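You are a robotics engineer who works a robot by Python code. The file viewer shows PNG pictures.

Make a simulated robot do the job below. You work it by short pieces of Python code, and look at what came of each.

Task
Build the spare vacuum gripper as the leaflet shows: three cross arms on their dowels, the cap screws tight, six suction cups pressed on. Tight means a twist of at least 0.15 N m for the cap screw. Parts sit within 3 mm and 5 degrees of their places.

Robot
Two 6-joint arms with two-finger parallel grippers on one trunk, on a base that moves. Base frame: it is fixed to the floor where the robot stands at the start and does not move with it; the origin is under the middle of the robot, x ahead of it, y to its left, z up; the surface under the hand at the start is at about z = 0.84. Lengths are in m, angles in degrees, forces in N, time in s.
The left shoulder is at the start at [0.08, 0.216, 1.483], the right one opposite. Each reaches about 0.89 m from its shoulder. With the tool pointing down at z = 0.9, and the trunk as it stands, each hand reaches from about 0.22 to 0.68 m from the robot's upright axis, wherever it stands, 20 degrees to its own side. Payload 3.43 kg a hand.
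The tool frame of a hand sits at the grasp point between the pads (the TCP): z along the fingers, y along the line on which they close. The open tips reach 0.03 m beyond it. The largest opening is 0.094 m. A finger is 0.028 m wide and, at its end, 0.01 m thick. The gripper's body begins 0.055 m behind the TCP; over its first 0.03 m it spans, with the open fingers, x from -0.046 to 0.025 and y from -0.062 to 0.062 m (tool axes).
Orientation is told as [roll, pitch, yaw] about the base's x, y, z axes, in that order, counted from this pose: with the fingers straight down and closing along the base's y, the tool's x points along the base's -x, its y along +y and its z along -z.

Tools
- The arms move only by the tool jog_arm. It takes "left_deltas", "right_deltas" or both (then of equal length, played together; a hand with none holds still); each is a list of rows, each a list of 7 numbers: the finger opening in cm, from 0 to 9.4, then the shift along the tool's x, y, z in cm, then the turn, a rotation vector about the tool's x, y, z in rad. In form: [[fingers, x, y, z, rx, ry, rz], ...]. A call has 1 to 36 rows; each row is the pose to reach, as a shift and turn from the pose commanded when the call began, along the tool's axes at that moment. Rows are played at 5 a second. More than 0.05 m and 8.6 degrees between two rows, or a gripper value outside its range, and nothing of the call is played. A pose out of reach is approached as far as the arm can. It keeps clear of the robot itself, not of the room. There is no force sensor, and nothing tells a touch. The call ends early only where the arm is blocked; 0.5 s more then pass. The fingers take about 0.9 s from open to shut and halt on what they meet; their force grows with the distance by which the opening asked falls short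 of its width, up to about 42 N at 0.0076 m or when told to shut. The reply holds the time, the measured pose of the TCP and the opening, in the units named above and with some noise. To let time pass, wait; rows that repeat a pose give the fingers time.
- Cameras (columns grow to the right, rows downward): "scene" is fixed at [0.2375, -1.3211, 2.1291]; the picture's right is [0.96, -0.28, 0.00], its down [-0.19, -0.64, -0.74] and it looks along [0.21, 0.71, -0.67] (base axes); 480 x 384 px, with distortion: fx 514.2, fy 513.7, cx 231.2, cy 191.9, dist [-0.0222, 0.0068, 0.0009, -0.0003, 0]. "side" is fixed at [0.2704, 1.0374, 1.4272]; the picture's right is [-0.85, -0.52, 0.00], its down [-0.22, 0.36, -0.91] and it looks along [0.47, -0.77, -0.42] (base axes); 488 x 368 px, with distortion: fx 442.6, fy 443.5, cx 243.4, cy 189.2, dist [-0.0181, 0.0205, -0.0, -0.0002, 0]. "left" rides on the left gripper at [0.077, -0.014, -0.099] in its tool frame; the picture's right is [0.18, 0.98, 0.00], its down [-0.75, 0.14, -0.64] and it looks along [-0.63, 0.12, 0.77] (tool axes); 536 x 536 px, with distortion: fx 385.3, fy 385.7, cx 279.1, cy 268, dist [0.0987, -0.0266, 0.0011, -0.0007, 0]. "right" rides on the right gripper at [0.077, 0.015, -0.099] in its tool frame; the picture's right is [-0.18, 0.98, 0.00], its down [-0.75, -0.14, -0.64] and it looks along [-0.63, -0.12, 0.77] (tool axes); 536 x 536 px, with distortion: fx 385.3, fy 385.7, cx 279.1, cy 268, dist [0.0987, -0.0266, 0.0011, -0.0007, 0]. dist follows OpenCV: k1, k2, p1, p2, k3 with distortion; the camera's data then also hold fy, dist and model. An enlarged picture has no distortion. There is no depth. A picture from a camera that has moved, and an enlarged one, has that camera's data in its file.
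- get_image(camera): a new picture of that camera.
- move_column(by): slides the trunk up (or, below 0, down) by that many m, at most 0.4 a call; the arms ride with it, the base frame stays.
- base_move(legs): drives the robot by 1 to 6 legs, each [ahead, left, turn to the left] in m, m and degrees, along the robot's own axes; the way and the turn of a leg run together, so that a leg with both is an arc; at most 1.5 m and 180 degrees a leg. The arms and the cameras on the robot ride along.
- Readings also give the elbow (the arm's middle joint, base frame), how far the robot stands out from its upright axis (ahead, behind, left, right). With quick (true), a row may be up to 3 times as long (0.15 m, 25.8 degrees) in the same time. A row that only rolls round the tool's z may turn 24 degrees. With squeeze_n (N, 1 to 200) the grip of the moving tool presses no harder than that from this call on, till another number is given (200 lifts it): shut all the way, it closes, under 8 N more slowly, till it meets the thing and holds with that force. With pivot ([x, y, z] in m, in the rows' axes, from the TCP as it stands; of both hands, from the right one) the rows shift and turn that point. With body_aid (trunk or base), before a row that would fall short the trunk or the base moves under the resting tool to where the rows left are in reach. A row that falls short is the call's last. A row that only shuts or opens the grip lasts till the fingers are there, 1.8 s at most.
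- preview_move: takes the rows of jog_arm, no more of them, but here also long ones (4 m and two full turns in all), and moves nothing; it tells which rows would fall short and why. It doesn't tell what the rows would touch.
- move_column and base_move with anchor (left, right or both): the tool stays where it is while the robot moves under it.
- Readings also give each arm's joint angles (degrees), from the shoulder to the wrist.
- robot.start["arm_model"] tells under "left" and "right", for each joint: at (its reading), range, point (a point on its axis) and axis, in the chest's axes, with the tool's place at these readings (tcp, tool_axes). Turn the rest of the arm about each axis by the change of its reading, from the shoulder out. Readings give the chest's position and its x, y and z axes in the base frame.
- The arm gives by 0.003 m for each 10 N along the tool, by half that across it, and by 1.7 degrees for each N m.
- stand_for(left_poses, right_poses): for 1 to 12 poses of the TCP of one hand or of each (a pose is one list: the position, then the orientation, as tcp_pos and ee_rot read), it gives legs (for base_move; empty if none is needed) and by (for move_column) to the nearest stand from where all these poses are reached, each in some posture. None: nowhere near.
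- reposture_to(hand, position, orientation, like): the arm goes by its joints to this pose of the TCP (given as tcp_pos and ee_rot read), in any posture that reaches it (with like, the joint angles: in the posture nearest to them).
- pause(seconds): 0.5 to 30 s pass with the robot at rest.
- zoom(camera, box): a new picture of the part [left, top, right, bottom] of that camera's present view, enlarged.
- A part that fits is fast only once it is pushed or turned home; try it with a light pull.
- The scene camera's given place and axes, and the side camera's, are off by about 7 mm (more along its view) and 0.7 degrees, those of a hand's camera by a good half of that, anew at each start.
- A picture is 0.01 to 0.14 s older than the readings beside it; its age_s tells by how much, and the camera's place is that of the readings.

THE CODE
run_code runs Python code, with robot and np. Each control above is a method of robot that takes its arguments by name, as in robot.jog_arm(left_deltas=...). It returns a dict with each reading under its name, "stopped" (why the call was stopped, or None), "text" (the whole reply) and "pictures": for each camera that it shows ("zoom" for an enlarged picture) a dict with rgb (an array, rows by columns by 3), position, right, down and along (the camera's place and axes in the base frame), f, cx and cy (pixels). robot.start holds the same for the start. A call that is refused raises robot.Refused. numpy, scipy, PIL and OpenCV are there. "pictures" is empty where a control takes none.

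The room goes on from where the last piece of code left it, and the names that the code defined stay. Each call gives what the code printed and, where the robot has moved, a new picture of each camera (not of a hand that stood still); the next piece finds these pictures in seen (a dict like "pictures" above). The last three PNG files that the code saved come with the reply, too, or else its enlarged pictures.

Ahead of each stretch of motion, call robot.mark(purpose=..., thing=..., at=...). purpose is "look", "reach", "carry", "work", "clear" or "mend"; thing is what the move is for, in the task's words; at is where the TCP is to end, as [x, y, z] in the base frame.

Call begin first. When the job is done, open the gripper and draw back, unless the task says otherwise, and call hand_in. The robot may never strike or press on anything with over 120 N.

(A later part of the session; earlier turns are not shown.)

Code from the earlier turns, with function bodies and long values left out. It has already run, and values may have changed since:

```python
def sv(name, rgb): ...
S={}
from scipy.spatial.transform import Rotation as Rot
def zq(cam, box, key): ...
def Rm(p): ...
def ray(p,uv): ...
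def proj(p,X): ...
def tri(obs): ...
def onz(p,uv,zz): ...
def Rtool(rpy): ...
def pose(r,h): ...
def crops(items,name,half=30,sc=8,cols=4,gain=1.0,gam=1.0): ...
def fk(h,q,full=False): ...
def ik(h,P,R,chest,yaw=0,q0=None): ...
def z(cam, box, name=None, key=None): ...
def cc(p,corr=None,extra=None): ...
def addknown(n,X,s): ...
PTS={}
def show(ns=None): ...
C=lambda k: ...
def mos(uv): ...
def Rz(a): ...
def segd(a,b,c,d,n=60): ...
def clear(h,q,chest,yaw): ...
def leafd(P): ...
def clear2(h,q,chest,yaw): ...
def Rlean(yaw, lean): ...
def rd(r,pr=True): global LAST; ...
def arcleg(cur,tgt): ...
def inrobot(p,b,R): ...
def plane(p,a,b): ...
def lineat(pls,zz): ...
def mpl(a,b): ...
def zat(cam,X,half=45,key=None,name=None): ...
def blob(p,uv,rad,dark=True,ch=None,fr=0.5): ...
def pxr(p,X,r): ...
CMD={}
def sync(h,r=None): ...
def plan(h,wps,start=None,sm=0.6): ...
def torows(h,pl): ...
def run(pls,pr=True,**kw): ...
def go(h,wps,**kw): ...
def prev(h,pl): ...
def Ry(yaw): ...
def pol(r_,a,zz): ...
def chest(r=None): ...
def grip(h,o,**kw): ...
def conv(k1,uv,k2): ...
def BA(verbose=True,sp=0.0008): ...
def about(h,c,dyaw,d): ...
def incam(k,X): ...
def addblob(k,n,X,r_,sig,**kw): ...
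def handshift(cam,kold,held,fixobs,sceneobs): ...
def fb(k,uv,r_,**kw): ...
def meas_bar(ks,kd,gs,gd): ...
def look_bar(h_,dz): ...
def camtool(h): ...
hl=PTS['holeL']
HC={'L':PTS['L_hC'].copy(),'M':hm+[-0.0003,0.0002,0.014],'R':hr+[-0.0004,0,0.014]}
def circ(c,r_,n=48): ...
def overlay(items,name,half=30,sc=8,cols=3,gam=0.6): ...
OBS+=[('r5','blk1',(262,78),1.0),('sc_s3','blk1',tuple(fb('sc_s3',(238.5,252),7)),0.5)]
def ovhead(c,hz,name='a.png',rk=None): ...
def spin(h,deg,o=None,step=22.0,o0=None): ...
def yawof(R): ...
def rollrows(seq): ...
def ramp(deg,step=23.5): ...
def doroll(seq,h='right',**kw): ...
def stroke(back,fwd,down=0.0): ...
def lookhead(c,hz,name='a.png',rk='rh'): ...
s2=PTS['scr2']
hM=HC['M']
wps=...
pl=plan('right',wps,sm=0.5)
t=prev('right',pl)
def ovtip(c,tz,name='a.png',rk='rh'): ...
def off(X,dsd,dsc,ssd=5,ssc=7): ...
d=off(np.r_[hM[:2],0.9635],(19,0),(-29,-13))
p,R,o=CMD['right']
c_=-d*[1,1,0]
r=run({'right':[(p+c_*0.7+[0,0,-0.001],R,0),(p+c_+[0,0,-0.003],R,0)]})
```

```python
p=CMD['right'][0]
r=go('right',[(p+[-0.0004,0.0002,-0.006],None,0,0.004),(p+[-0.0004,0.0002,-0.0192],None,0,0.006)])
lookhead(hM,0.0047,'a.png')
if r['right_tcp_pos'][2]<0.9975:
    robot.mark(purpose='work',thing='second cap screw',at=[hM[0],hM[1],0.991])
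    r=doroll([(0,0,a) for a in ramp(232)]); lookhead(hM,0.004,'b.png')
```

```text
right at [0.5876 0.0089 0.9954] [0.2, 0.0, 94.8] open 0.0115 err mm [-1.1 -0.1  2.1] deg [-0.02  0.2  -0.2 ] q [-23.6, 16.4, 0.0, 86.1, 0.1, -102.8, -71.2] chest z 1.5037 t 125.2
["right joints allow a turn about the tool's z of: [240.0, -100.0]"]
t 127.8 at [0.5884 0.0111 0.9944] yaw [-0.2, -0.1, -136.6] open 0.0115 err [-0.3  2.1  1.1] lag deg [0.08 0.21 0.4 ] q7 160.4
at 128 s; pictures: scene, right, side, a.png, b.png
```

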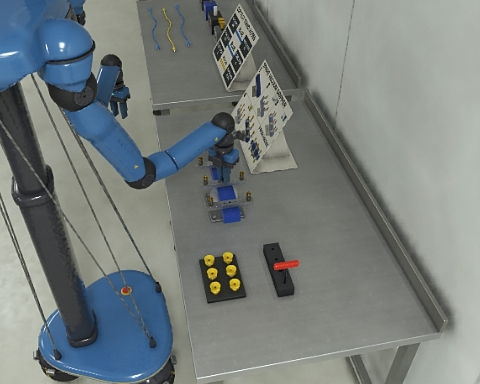

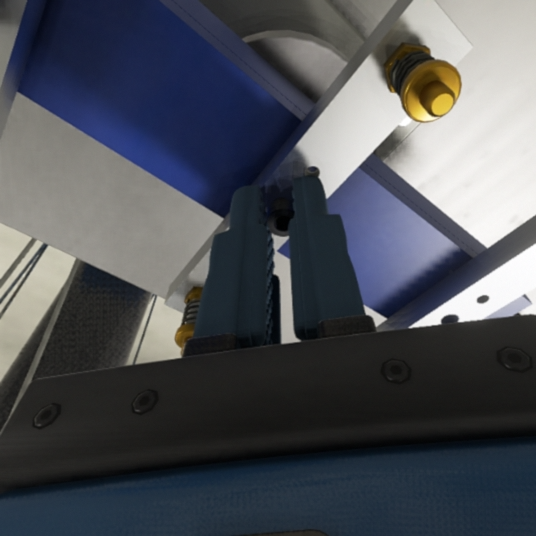

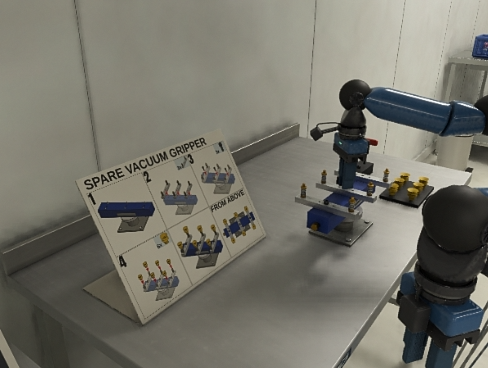

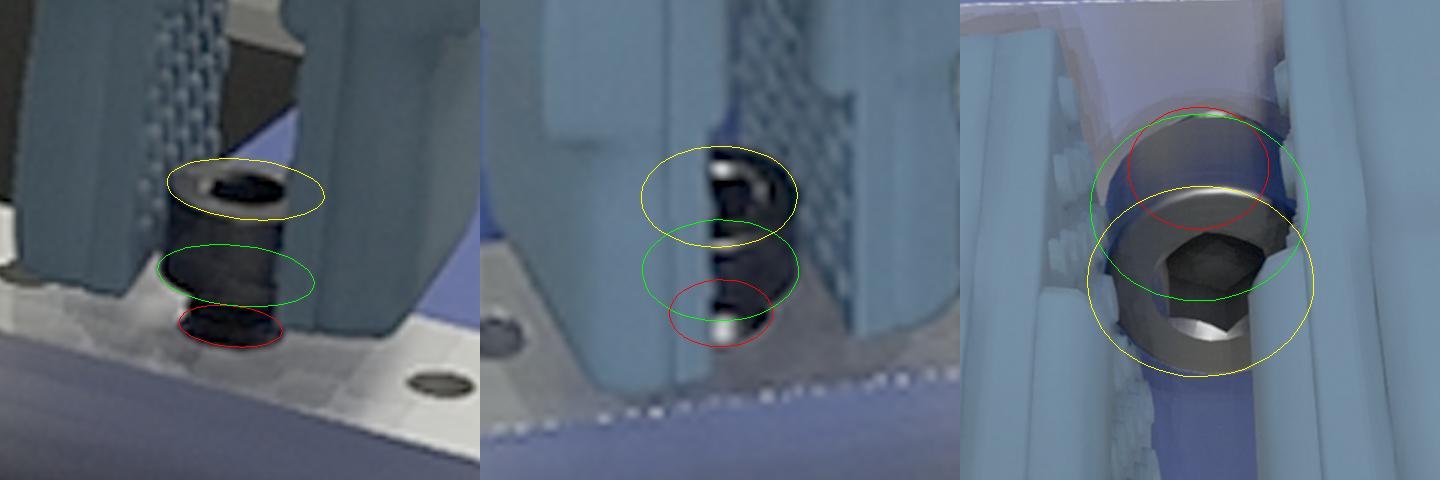

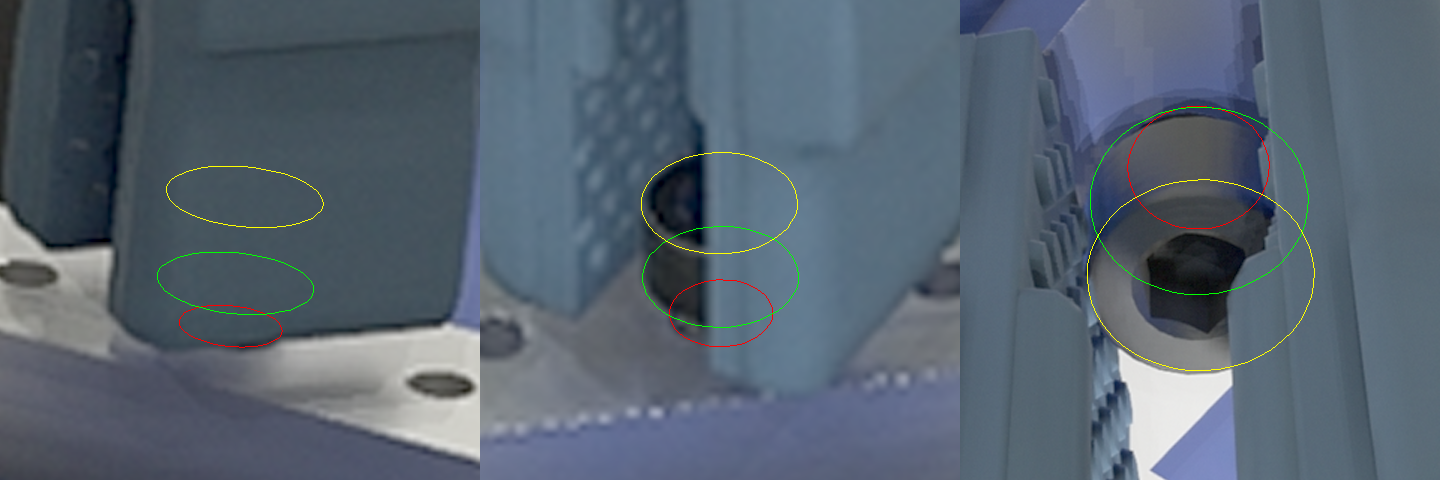

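```python
def lag(r,h='right'): return np.degrees(Rot.from_matrix(pose(r,h)[1]@CMD[h][1].T).as_rotvec())[2]
r=stroke(325,325)
r=stroke(325,325,0.0010)
r=stroke(325,325,0.0010); lookhead(hM,0.0005,'a.png'); l0=lag(r)
if l0<0.7:
    r=stroke(325,230,0.0005)
    if lag(r)<l0+0.6: r=doroll([(0,0,a) for a in ramp(95)])
lookhead(hM,0.0,'b.png')
```

```text
t 135.9 at [0.5883 0.0109 0.9932] yaw [-0.2, 0.2, -137.2] open 0.0118 err [-0.4  1.9 -0.1] lag deg [ 0.28 -0.01 -0.2 ] q7 160.9
t 144.1 at [0.588  0.0106 0.9912] yaw [-0.4, 0.0, -137.0] open 0.0115 err [-0.7  1.6 -1.1] lag deg [0.29 0.27 0.  ] q7 160.9
t 152.4 at [0.5876 0.0095 0.9908] yaw [-0.4, 0.1, -137.1] open 0.0116 err [-1.1  0.5 -0.5] lag deg [ 0.36  0.2  -0.1 ] q7 160.7
t 159.9 at [0.5862 0.0112 0.9913] yaw [0.0, 0.3, -41.9] open 0.0118 err [-2.5  2.2  0.5] lag deg [0.2  0.22 0.1 ] q7 65.7
t 161.2 at [0.5851 0.009  0.9907] yaw [0.0, -0.3, -136.6] open 0.0118 err [-3.6  0.  -0.1] lag deg [-0.21  0.22  0.4 ] q7 160.3
at 161 s; pictures: scene, right, side, a.png, b.png
```

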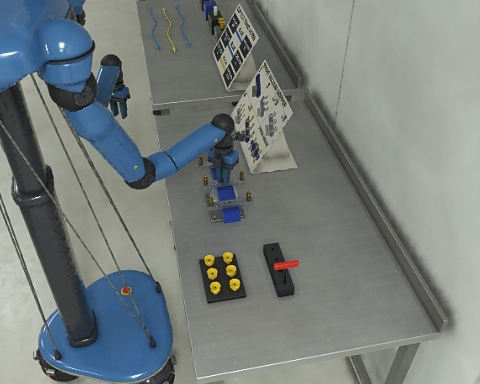

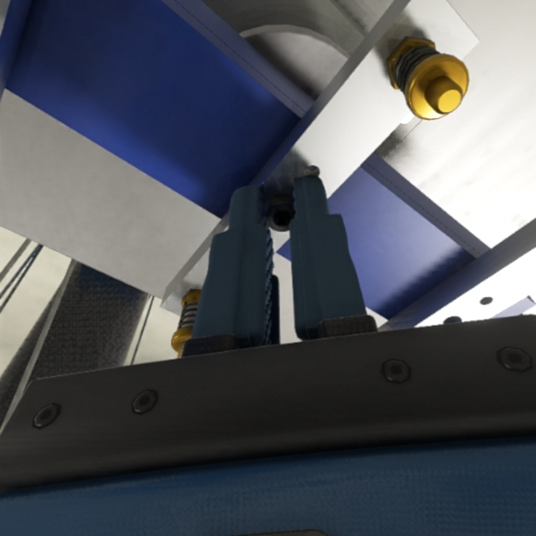

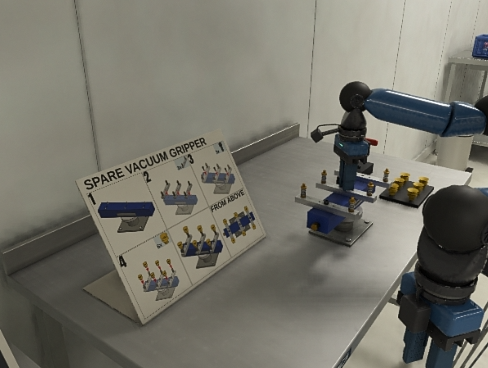

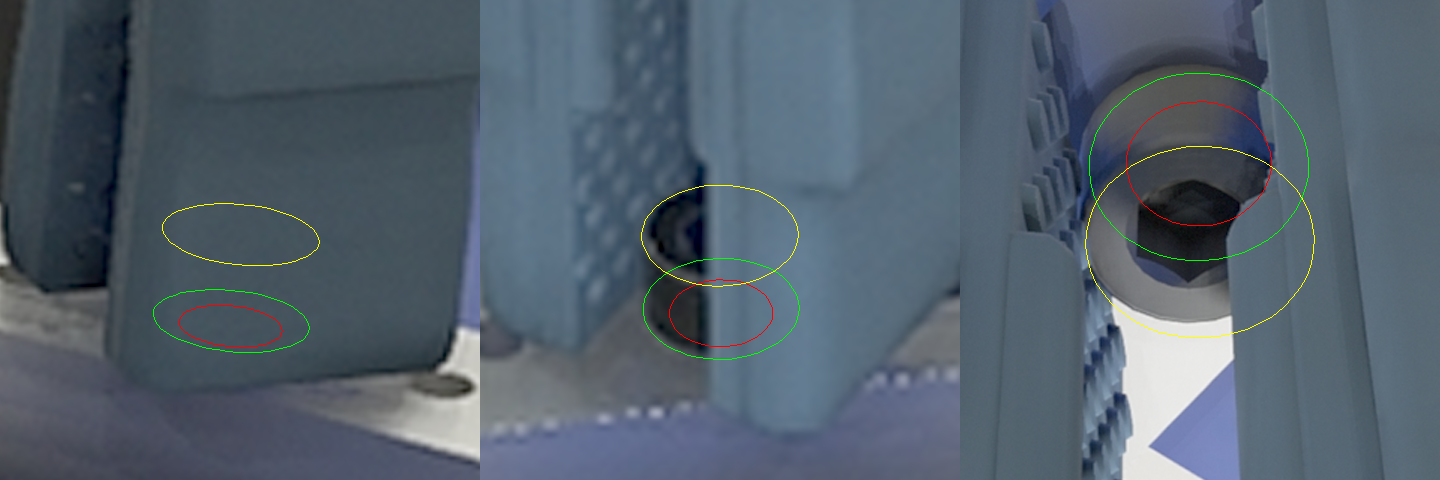

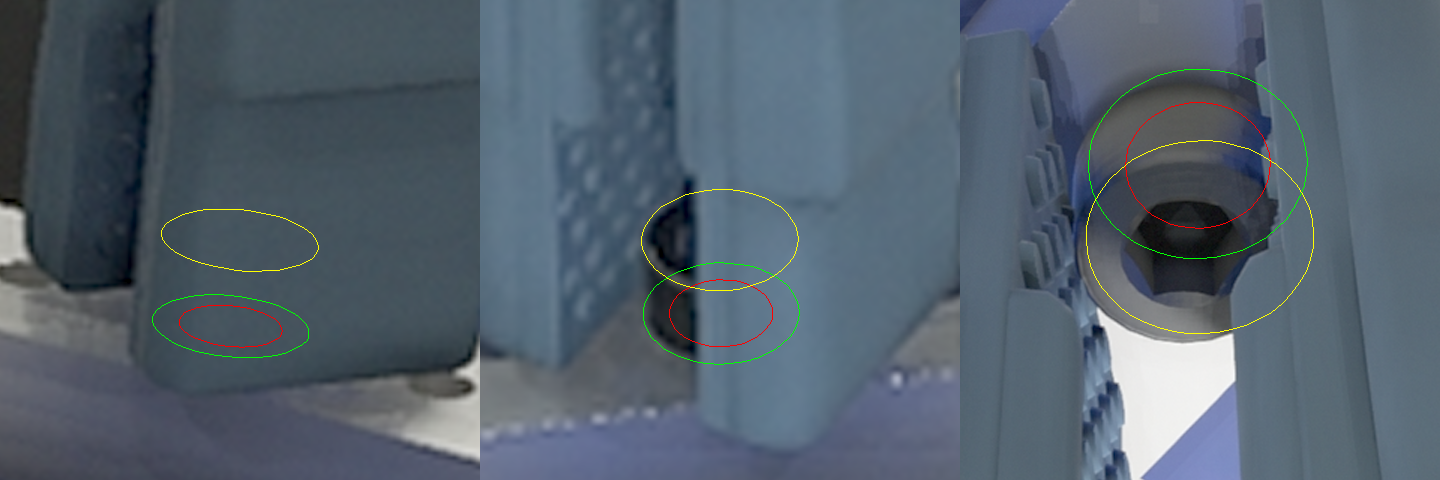

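```python
r=grip('right',2.1); lo=lag(r)
p,R,o=CMD['right']
r=run({'right':[(p+[-0.0008,0.0011,0],R@Rot.from_euler('z',-6,degrees=True).as_matrix(),2.1)]},pr=False)
seq=[(2.1,0,-a) for a in ramp(284)]+[(0,0,-284)]
r=doroll(seq); z('right',[220,150,340,270],None,'rh0'); l0=lag(r)
r=doroll([(0,0,a) for a in ramp(70,15)]); z('right',[220,150,340,270],None,'rh1'); print('lag before',l0,'after',lag(r))
sv('a.png',np.hstack([(255*(S[k]['rgb']/255.)**0.55) for k in('rh0','rh1')]))
```

```text
right at [0.5885 0.0089 0.9906] [0.2, 0.0, -137.1] open 0.0207 err mm [-0.2 -0.1 -0.2] deg [-0.15 -0.14 -0.1 ] q [-23.7, 16.3, 0.0, 85.7, -0.2, -102.0, 160.8] chest z 1.5036 t 162.0
["right joints allow a turn about the tool's z of: [10.0, -330.0]"]
t 166.2 at [0.5868 0.009  0.9926] yaw [-0.1, 0.2, 153.2] open 0.0118 err [-1.1 -1.1  1.8] lag deg [-0.   -0.22  0.2 ] q7 -129.3
t 167.8 at [0.5874 0.0112 0.9922] yaw [0.0, 0.2, 83.8] open 0.0106 err [-0.5  1.1  1.4] lag deg [-0.2   0.02  0.8 ] q7 -59.8
lag before 0.20017427907739252 after 0.7999991876814561
at 168 s; pictures: scene, right, side, a.png
```

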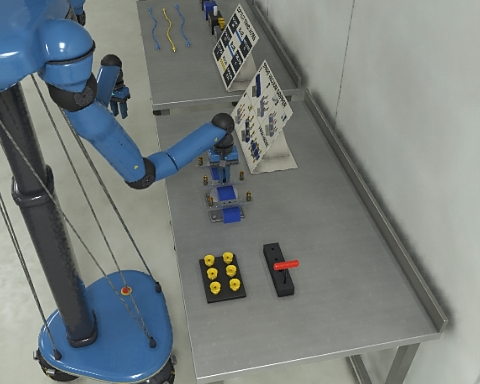

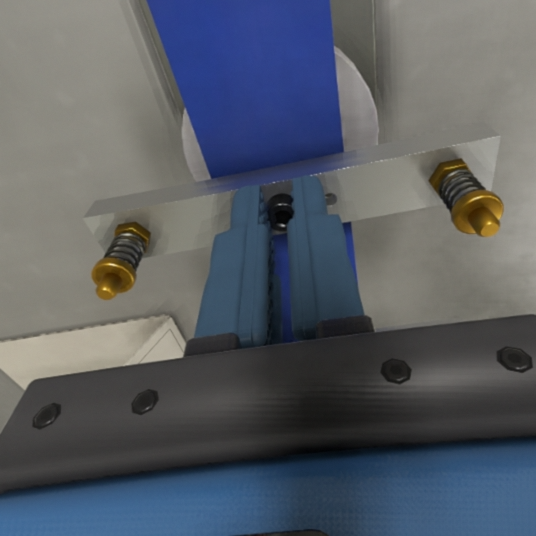

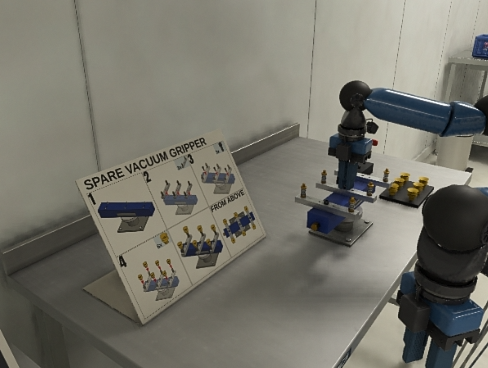

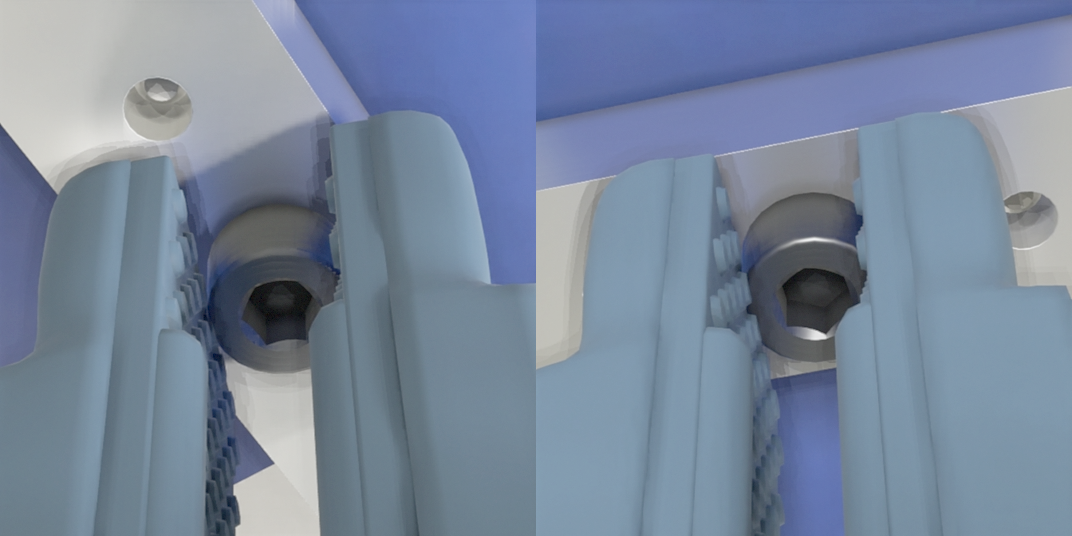

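```python
s3=PTS['scr3']; p,R,_=CMD['right']
robot.mark(purpose='clear',thing='second cap screw',at=(p+[0,0,0.025]).tolist())
r=grip('right',2.4); print('lag open',lag(r))
robot.mark(purpose='reach',thing='third cap screw',at=[s3[0],s3[1],0.907])
wps=[(p+[0,-0.003,0.024],Ry(85),2.4,0.02),([0.578,-0.13,1.018],Ry(85),2.4),([0.645,-0.29,0.99],Ry(85),2.4),([s3[0]-0.001,s3[1],0.93],Ry(85),2.4,0.025)]
pl=plan('right',wps); t=prev('right',pl); print(len(pl),t)
if t.startswith('every'):
    r=run({'right':pl})
    zat('right',[s3],60,'r11','b.png'); zat('side',[hM+[0,0,0.016]],40,'sd_u'); zat('scene',[hM+[0,0,0.016]],40,'sc_u'); ovhead(hM,0.0)
    print(proj(C('r11'),s3)); zat('scene',[s3+[0,0,0.05]],40,'sc_k','c.png')
```

```text
right at [0.5866 0.0091 0.9903] [0.0, 0.1, 82.9] open 0.0239 err mm [-1.3 -1.  -0.5] deg [-0.1   0.01 -0.1 ] q [-23.8, 16.2, 0.0, 85.9, -0.1, -102.2, -59.1] chest z 1.5043 t 168.7
["right joints allow a turn about the tool's z of: [230.0, -110.0]"]
lag open -0.09999997461518355
15 every row is in reach
right at [ 0.6662 -0.3598  0.9307] [0.1, 0.1, 85.0] open 0.0239 err mm [ 0.9 -2.1  0.7] deg [-0.09  0.11 -0.  ] q [20.5, 30.7, 0.0, 52.4, -0.1, -83.2, -105.4] chest z 1.5043 t 172.0
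["right joints allow a turn about the tool's z of: [270.0, -60.0]"]
[[269.6089 265.1177]]
at 172 s; pictures: scene, right, side, b.png, a.png, c.png
```

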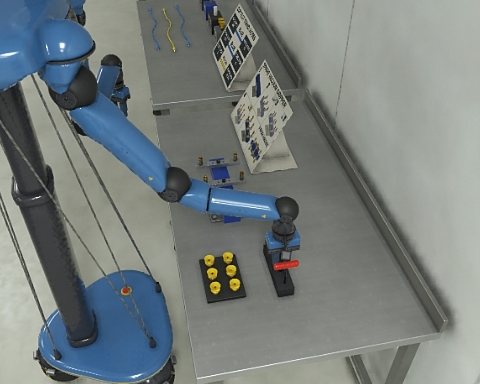

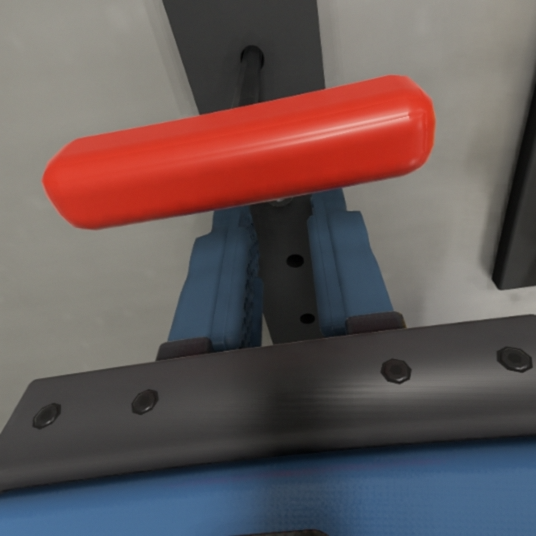

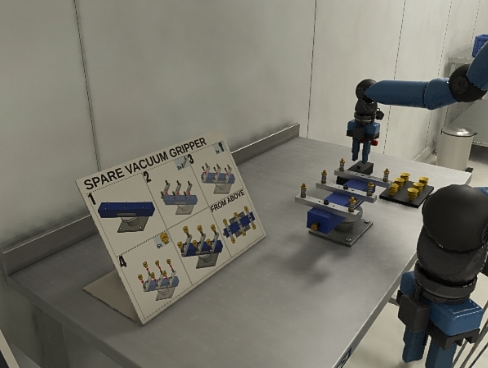

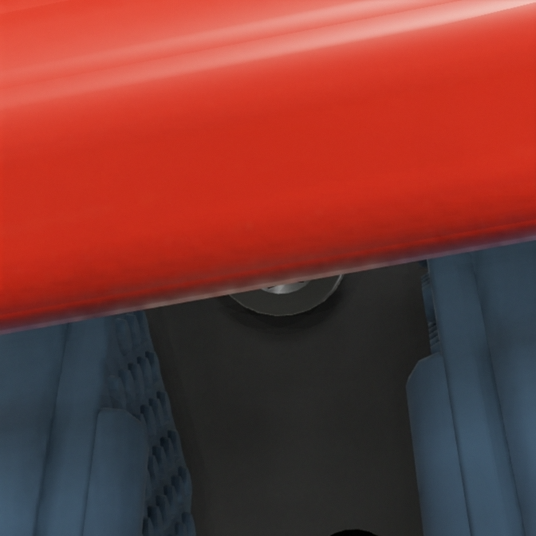

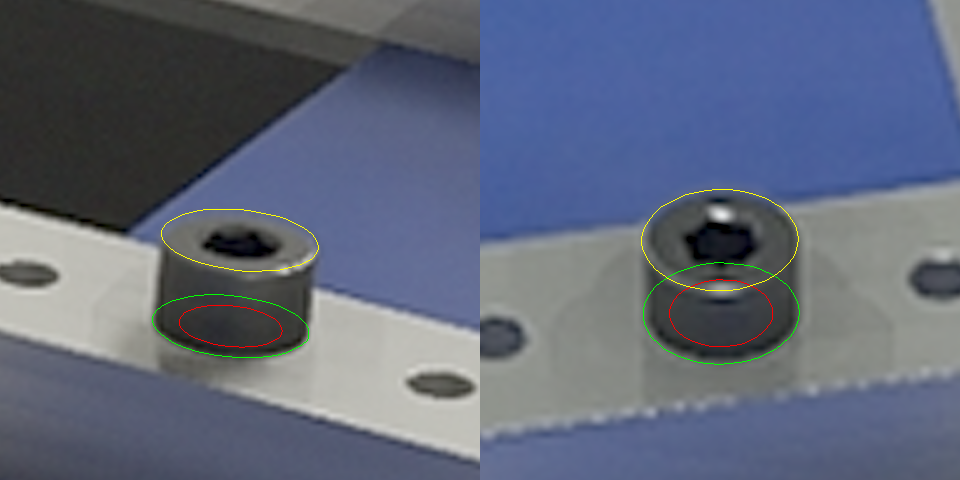

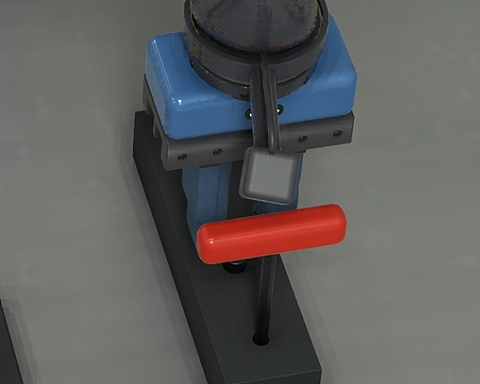

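```python
r=go('right',[([s3[0]-0.001,s3[1]+0.0008,0.9066],None,2.2,0.014)])
r=grip('right',0); z('right',[220,170,340,290],'b.png','r12')
hR=HC['R']
robot.mark(purpose='carry',thing='third cap screw',at=[hR[0],hR[1],0.995])
p=CMD['right'][0]
wps=[(p+[0,0,0.034],None,0,0.016),([0.652,-0.325,0.985],Ry(87),0),([0.592,-0.20,1.025],Ry(92),0),([hR[0]+0.002,hR[1]-0.025,1.026],Ry(95),0),([hR[0],hR[1],1.0145],Ry(95),0,0.018)]
pl=plan('right',wps,sm=0.5); t=prev('right',pl); print(len(pl),t,[p.round(3).tolist() for p,R,o in pl])
if t.startswith('every') and 0.010<r['right_opening']<0.014:
    r=run({'right':pl}); ovtip(hR,0.9635)
```

```text
right at [ 0.666  -0.3562  0.9075] [0.2, 0.1, 85.0] open 0.0228 err mm [0.7 0.7 0.9] deg [-0.08  0.21 -0.  ] q [20.3, 32.5, 0.0, 44.8, -0.2, -77.4, -105.2] chest z 1.5043 t 173.6
["right joints allow a turn about the tool's z of: [270.0, -60.0]"]
right at [ 0.6647 -0.3571  0.9069] [0.2, 0.1, 85.0] open 0.0119 err mm [-0.6 -0.2  0.3] deg [-0.08  0.21 -0.  ] q [20.3, 32.5, 0.0, 45.0, -0.2, -77.6, -105.2] chest z 1.5043 t 174.4
["right joints allow a turn about the tool's z of: [270.0, -60.0]"]
13 every row is in reach [[0.665, -0.357, 0.913], [0.665, -0.357, 0.925], [0.664, -0.353, 0.942], [0.657, -0.337, 0.967], [0.645, -0.311, 0.988], [0.63, -0.28, 0.999], [0.615, -0.248, 1.01], [0.6, -0.216, 1.019], [0.589, -0.182, 1.025], [0.583, -0.147, 1.025], [0.579, -0.12, 1.023], [0.578, -0.106, 1.017], [0.578, -0.1, 1.014]]
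right at [ 0.5774 -0.0989  1.0139] [-0.1, 0.2, 94.8] open 0.0119 err mm [-0.3  0.8 -0.6] deg [-0.19 -0.12 -0.2 ] q [-10.5, 9.9, 0.0, 98.7, -0.2, -108.5, -84.3] chest z 1.5043 t 177.5
["right joints allow a turn about the tool's z of: [250.0, -80.0]"]
at 177 s; pictures: scene, right, side, b.png, a.png
```

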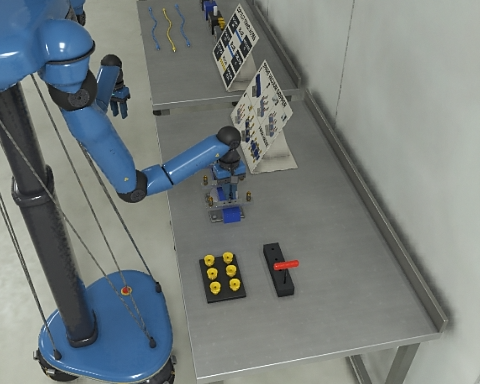

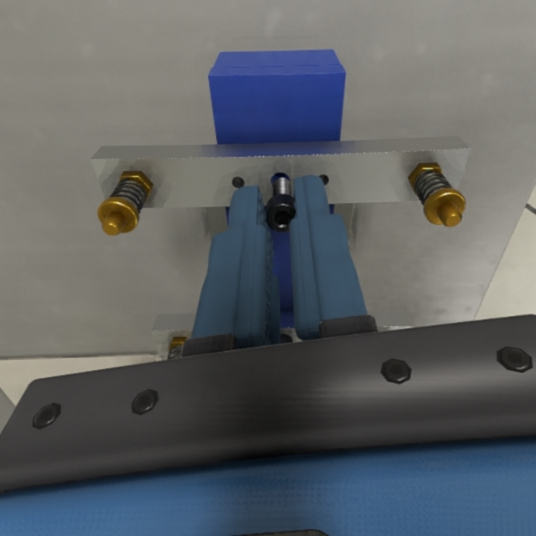

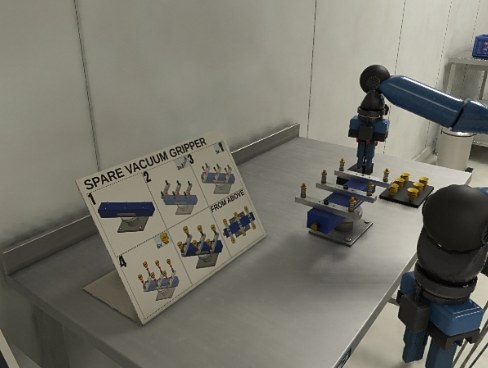

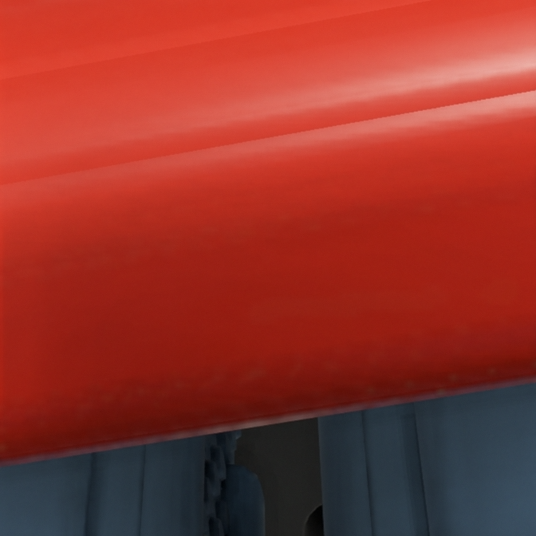

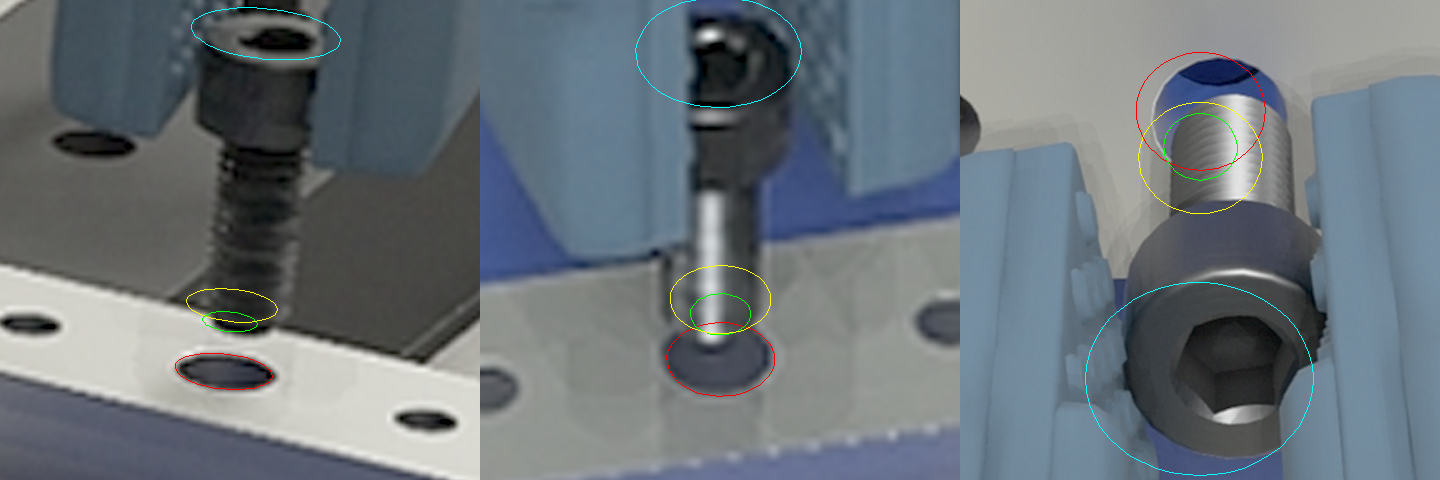

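```python
d=off(np.r_[hR[:2],0.9635],(15,3),(-11,16))
p,R,o=CMD['right']; c_=-d*[0.9,0.9,0]; dz=-(0.9635+d[2]-0.9427); print(dz)
pl=[(p+c_*0.8+[0,0,-0.0005],R,0),(p+c_+[0,0,-0.002],R,0)]+[(p+c_+[0,0,v],R,0) for v in (-0.0045,-0.008,-0.013,-0.0175,dz)]
r=run({'right':pl}); lookhead(hR,0.0047,'a.png')
```

```text
offset mm [-1.16 -1.06 -0.44] [0.0001, 0.0001]
-0.02035612404390641
right at [ 0.5783 -0.0991  0.9952] [0.0, 0.2, 94.8] open 0.0119 err mm [-0.4 -0.4  1.1] deg [-0.2  -0.02 -0.2 ] q [-10.5, 9.7, 0.0, 95.6, -0.2, -105.3, -84.3] chest z 1.5043 t 179.1
["right joints allow a turn about the tool's z of: [250.0, -80.0]"]
at 179 s; pictures: scene, right, side, a.png
```

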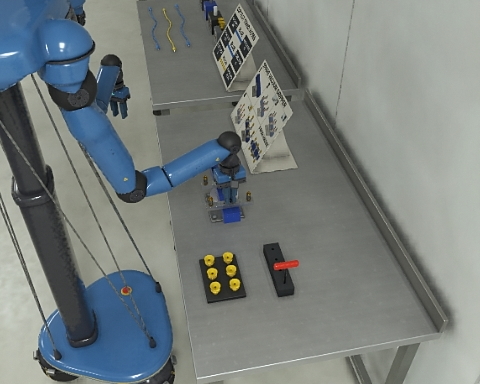

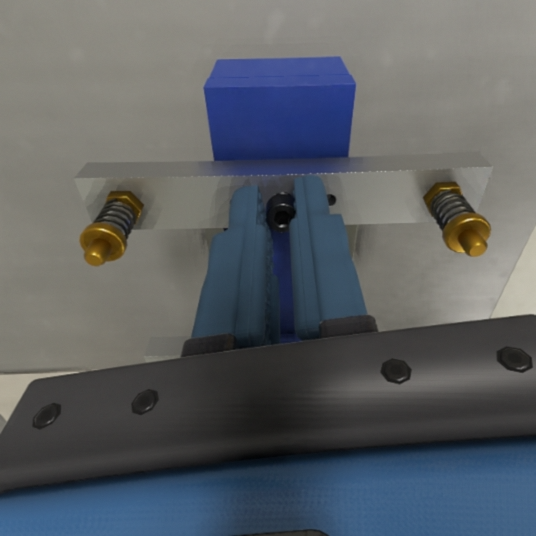

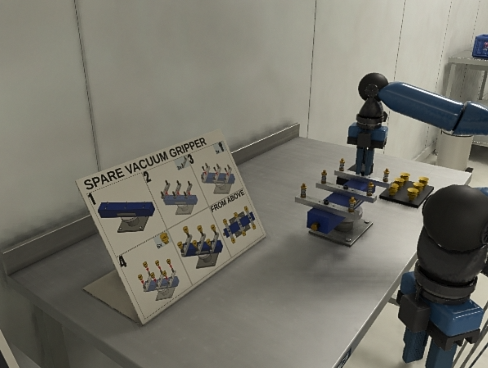

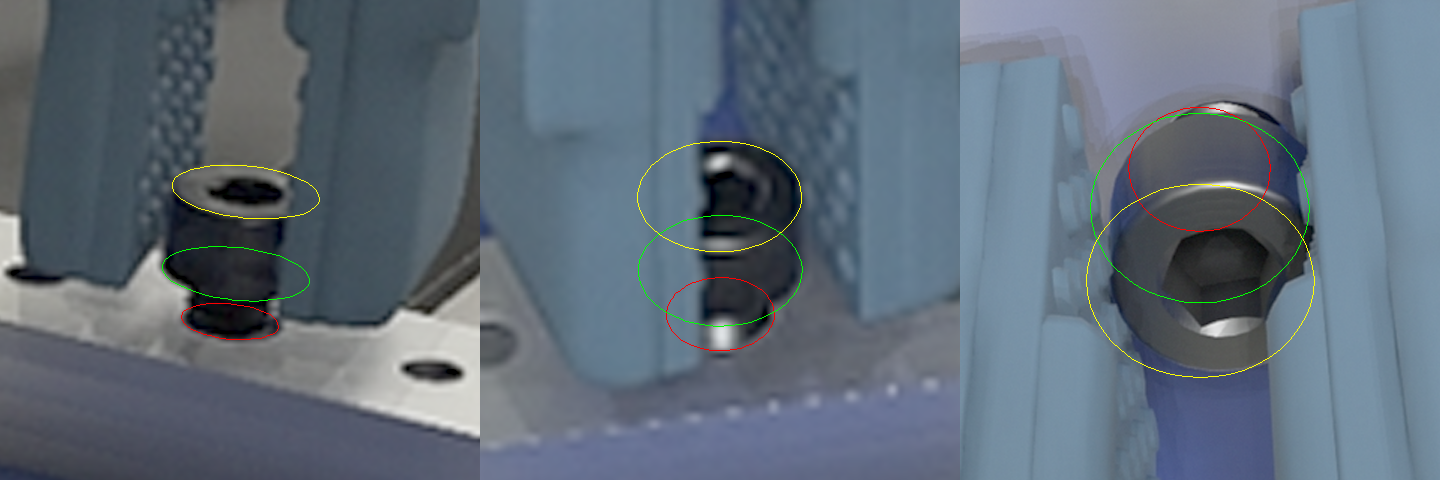

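```python
robot.mark(purpose='work',thing='third cap screw',at=[hR[0],hR[1],0.991])
r=doroll([(0,0,a) for a in ramp(250)]); lookhead(hR,0.0038,'a.png')
r=stroke(332,332)
r=stroke(332,332,0.0012)
r=stroke(332,332,0.0011); lookhead(hR,0.0005,'b.png'); l0=lag(r)
if l0<0.7: r=stroke(332,332,0.0005)
lookhead(hR,0.0,'c.png')
```

```text
t 182.1 at [ 0.5772 -0.0996  0.9945] yaw [0.2, -0.3, -155.3] open 0.0119 err [-1.5 -0.9  0.4] lag deg [-0.31  0.19 -0.3 ] q7 165.7
t 190.6 at [ 0.5781 -0.0992  0.993 ] yaw [0.0, -0.1, -154.8] open 0.0112 err [-0.6 -0.5 -1.1] lag deg [-0.04  0.09  0.2 ] q7 165.2
t 199.1 at [ 0.5785 -0.0991  0.9925] yaw [0.0, -0.2, -155.0] open 0.0123 err [-0.2 -0.4 -0.4] lag deg [-0.08  0.18  0.  ] q7 165.5
t 207.4 at [ 0.5786 -0.0986  0.9925] yaw [0.0, -0.1, -155.1] open 0.0104 err [-0.1  0.1  0.7] lag deg [-0.04  0.09 -0.1 ] q7 165.5
t 215.4 at [ 0.5793 -0.0983  0.9923] yaw [0.1, 0.0, -154.5] open 0.0119 err [0.6 0.4 1. ] lag deg [-0.09 -0.04  0.5 ] q7 165.2
at 215 s; pictures: scene, right, side, a.png, b.png, c.png
```

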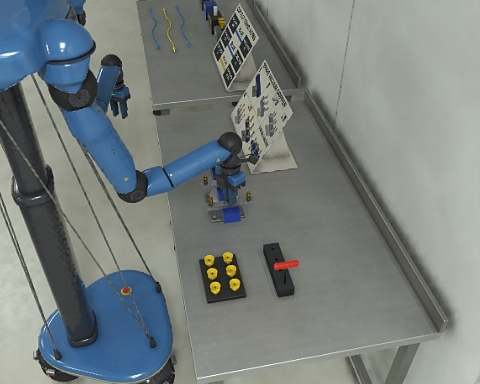

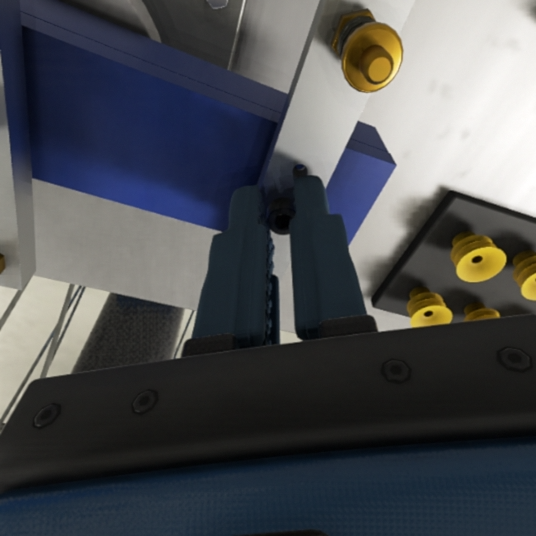

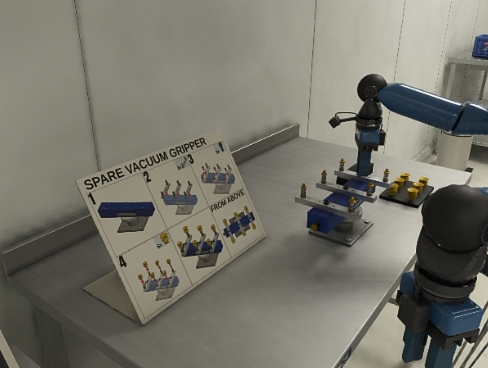

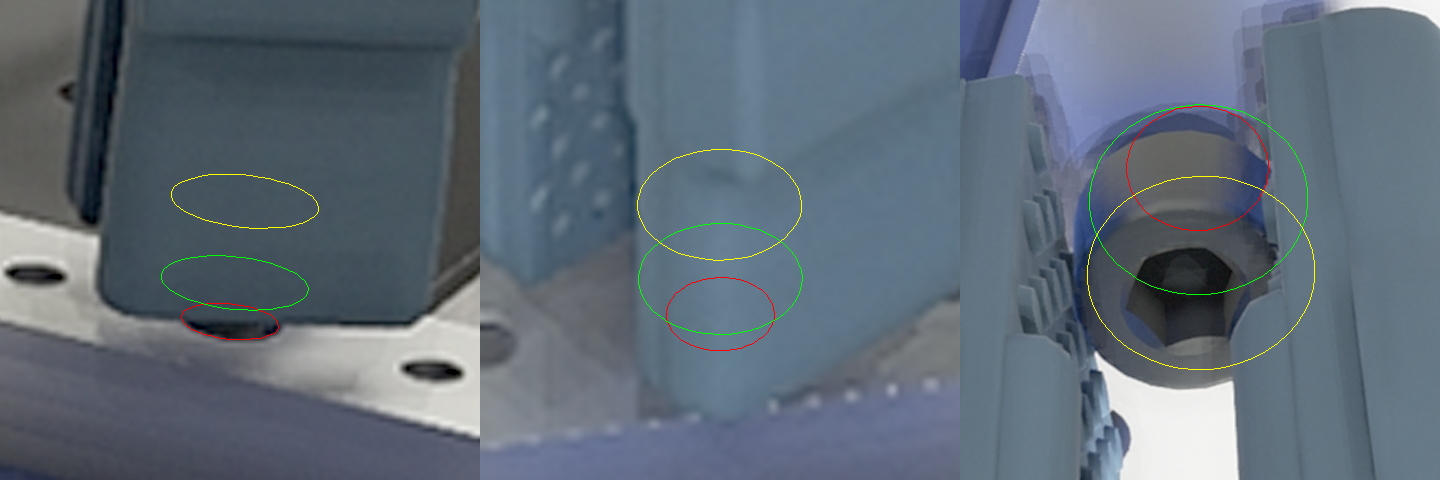

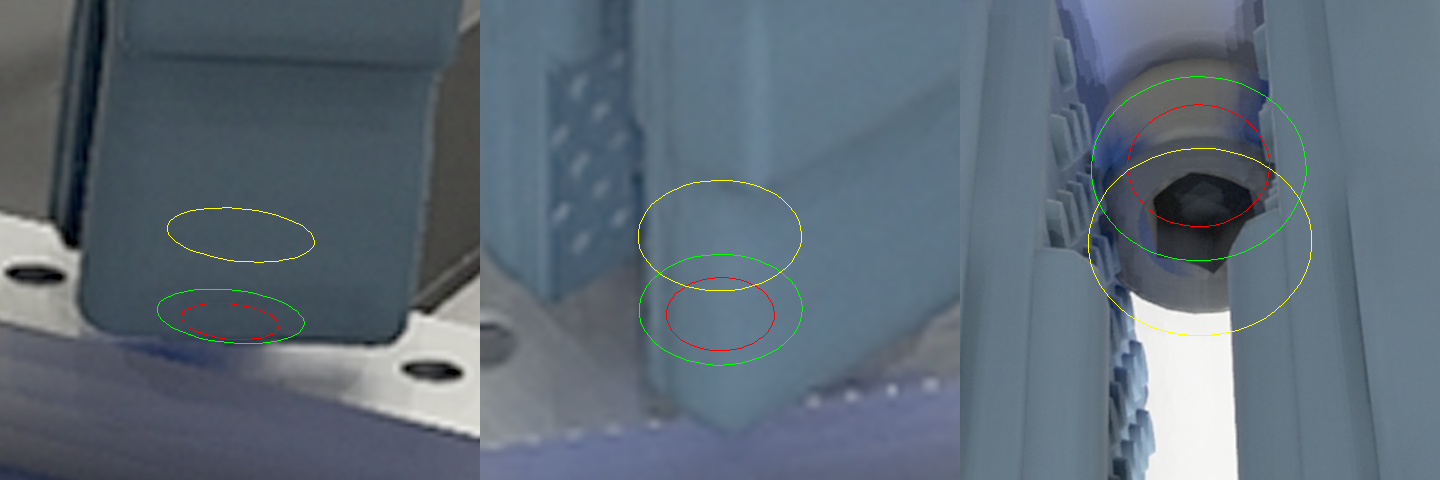

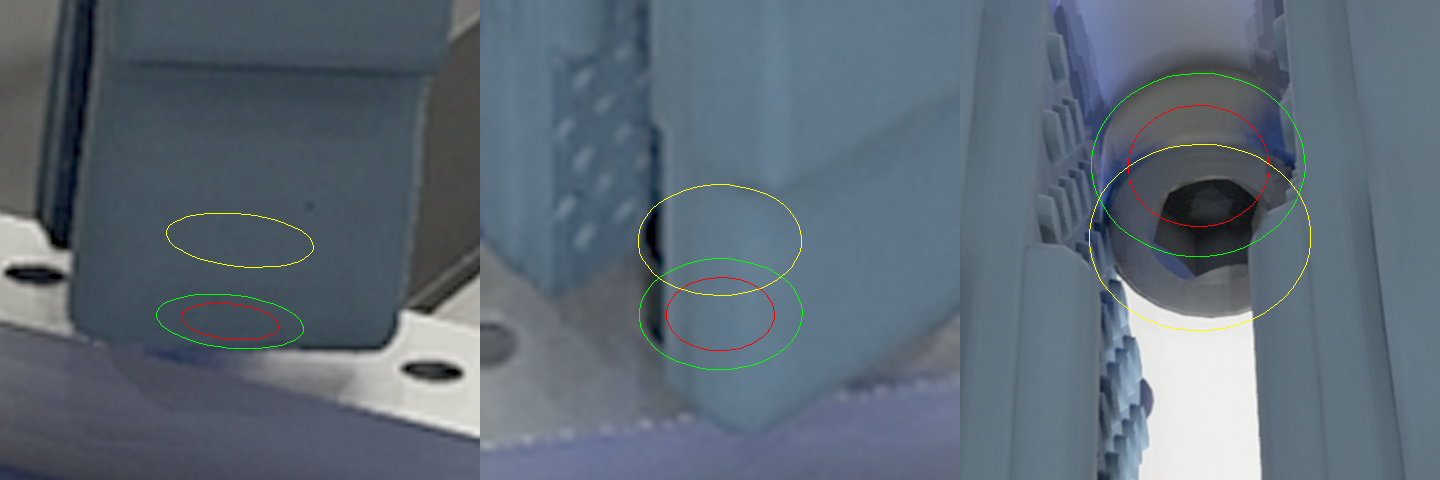

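```python
r=grip('right',2.1); print('lag open',lag(r))
seq=[(2.1,0,-a) for a in ramp(310)]+[(0,0,-310)]
r=doroll(seq); z('right',[220,150,340,270],None,'rh0'); l0=lag(r)
r=doroll([(0,0,a) for a in ramp(70,15)]); z('right',[220,150,340,270],None,'rh1'); print('lag before',l0,'after',lag(r))
sv('a.png',np.hstack([(255*(S[k]['rgb']/255.)**0.55) for k in('rh0','rh1')]))
zat('side',[hR+[0,0,0.016]],40,'sd_u'); zat('scene',[hR+[0,0,0.016]],40,'sc_u'); ovhead(hR,0.0,'b.png')
```

```text
right at [ 0.5786 -0.0985  0.9924] [0.1, 0.1, -154.6] open 0.021 err mm [-0.1  0.2  1.1] deg [-0.05 -0.13  0.4 ] q [-10.5, 9.7, 0.0, 95.2, -0.1, -104.7, 165.3] chest z 1.5036 t 216.4
["right joints allow a turn about the tool's z of: [0.0, -330.0]"]
lag open 0.3999125304588853
t 220.2 at [ 0.5789 -0.1     0.9921] yaw [0.2, 0.0, 155.2] open 0.0122 err [ 0.2 -1.3  0.8] lag deg [-0.18  0.08  0.2 ] q7 -144.7
t 221.8 at [ 0.5773 -0.0987  0.9923] yaw [0.2, 0.0, 85.4] open 0.0122 err [-1.4  0.   1. ] lag deg [0.02 0.2  0.4 ] q7 -74.8
lag before 0.1999997969215994 after 0.39999959384271766
at 222 s; pictures: scene, right, side, a.png, b.png
```

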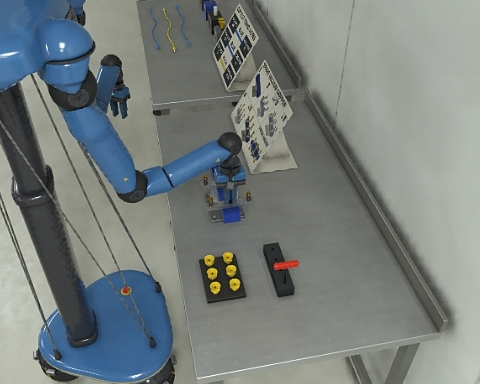

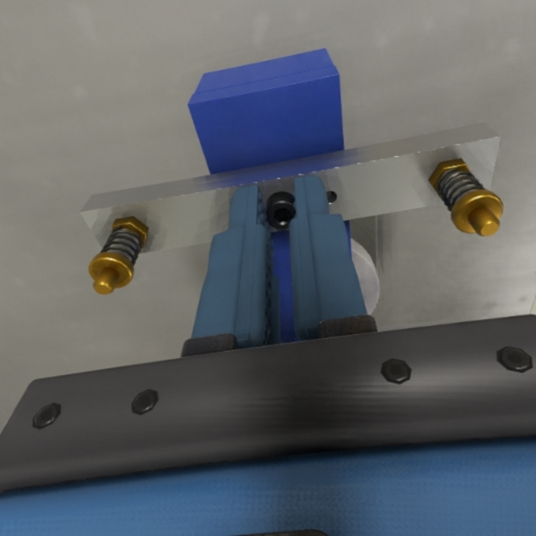

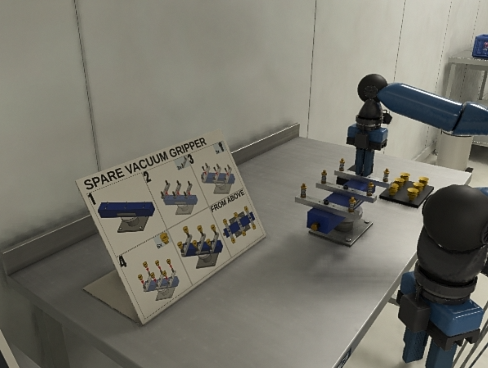

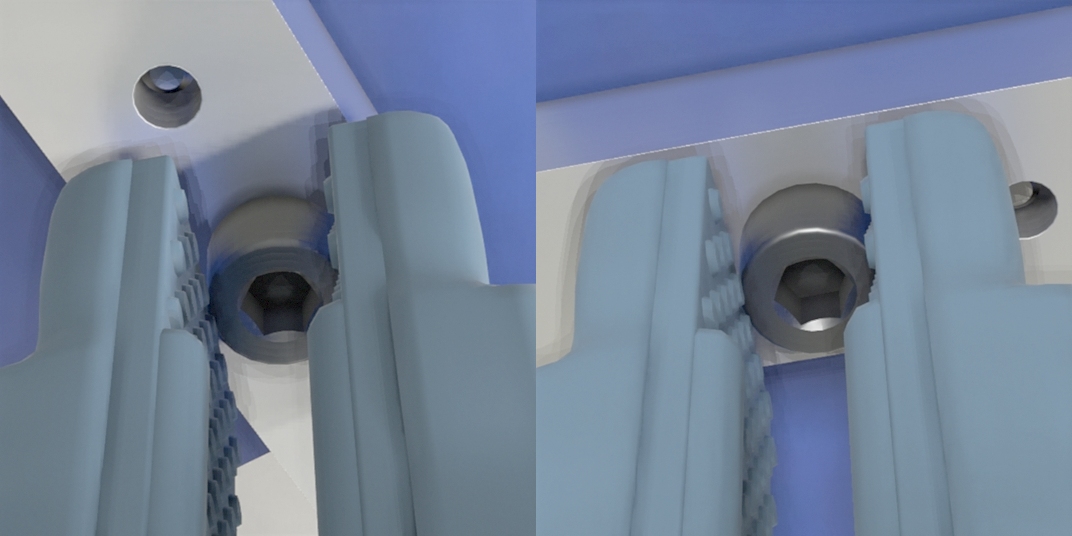

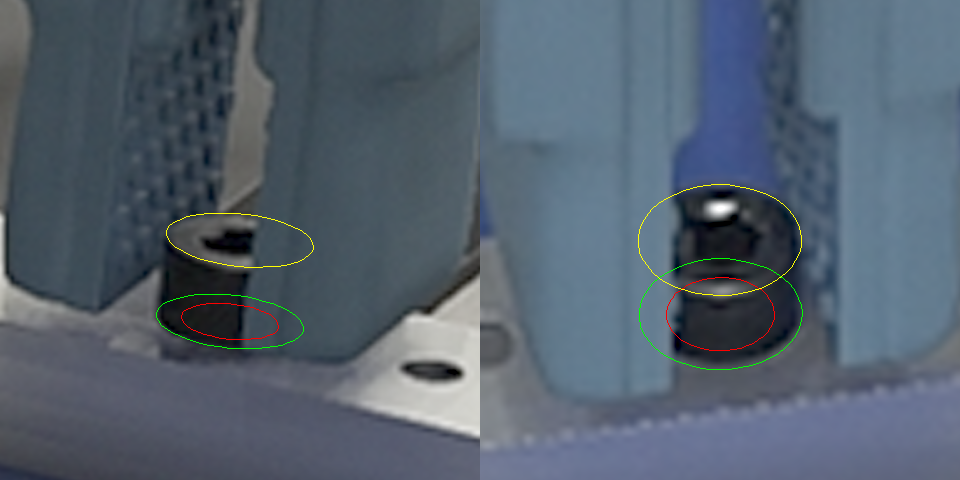

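```python
ims=[]
for i in range(3):
    r=doroll([(0,0,a) for a in ramp(80,18)]); p_=z('right',[220,150,340,270]); ims.append(255*(p_['rgb']/255.)**0.55)
    if lag(r)>0.75: break
sv('a.png',np.hstack(ims))
```

```text
t 223.3 at [ 0.58   -0.0977  0.9935] yaw [0.0, -0.1, 4.9] open 0.011 err [1.3 1.  2.2] lag deg [ 0.01 -0.1  -0.1 ] q7 5.7
t 224.9 at [ 0.5778 -0.0996  0.9927] yaw [-0.1, 0.0, -74.5] open 0.011 err [-0.9 -0.9  1.4] lag deg [-0.03  0.1   0.5 ] q7 85.0
t 226.4 at [ 0.5775 -0.0994  0.9927] yaw [0.2, 0.0, -154.7] open 0.0118 err [-1.2 -0.7  1.4] lag deg [-0.18 -0.08  0.3 ] q7 165.2
at 226 s; pictures: scene, right, side, a.png
```

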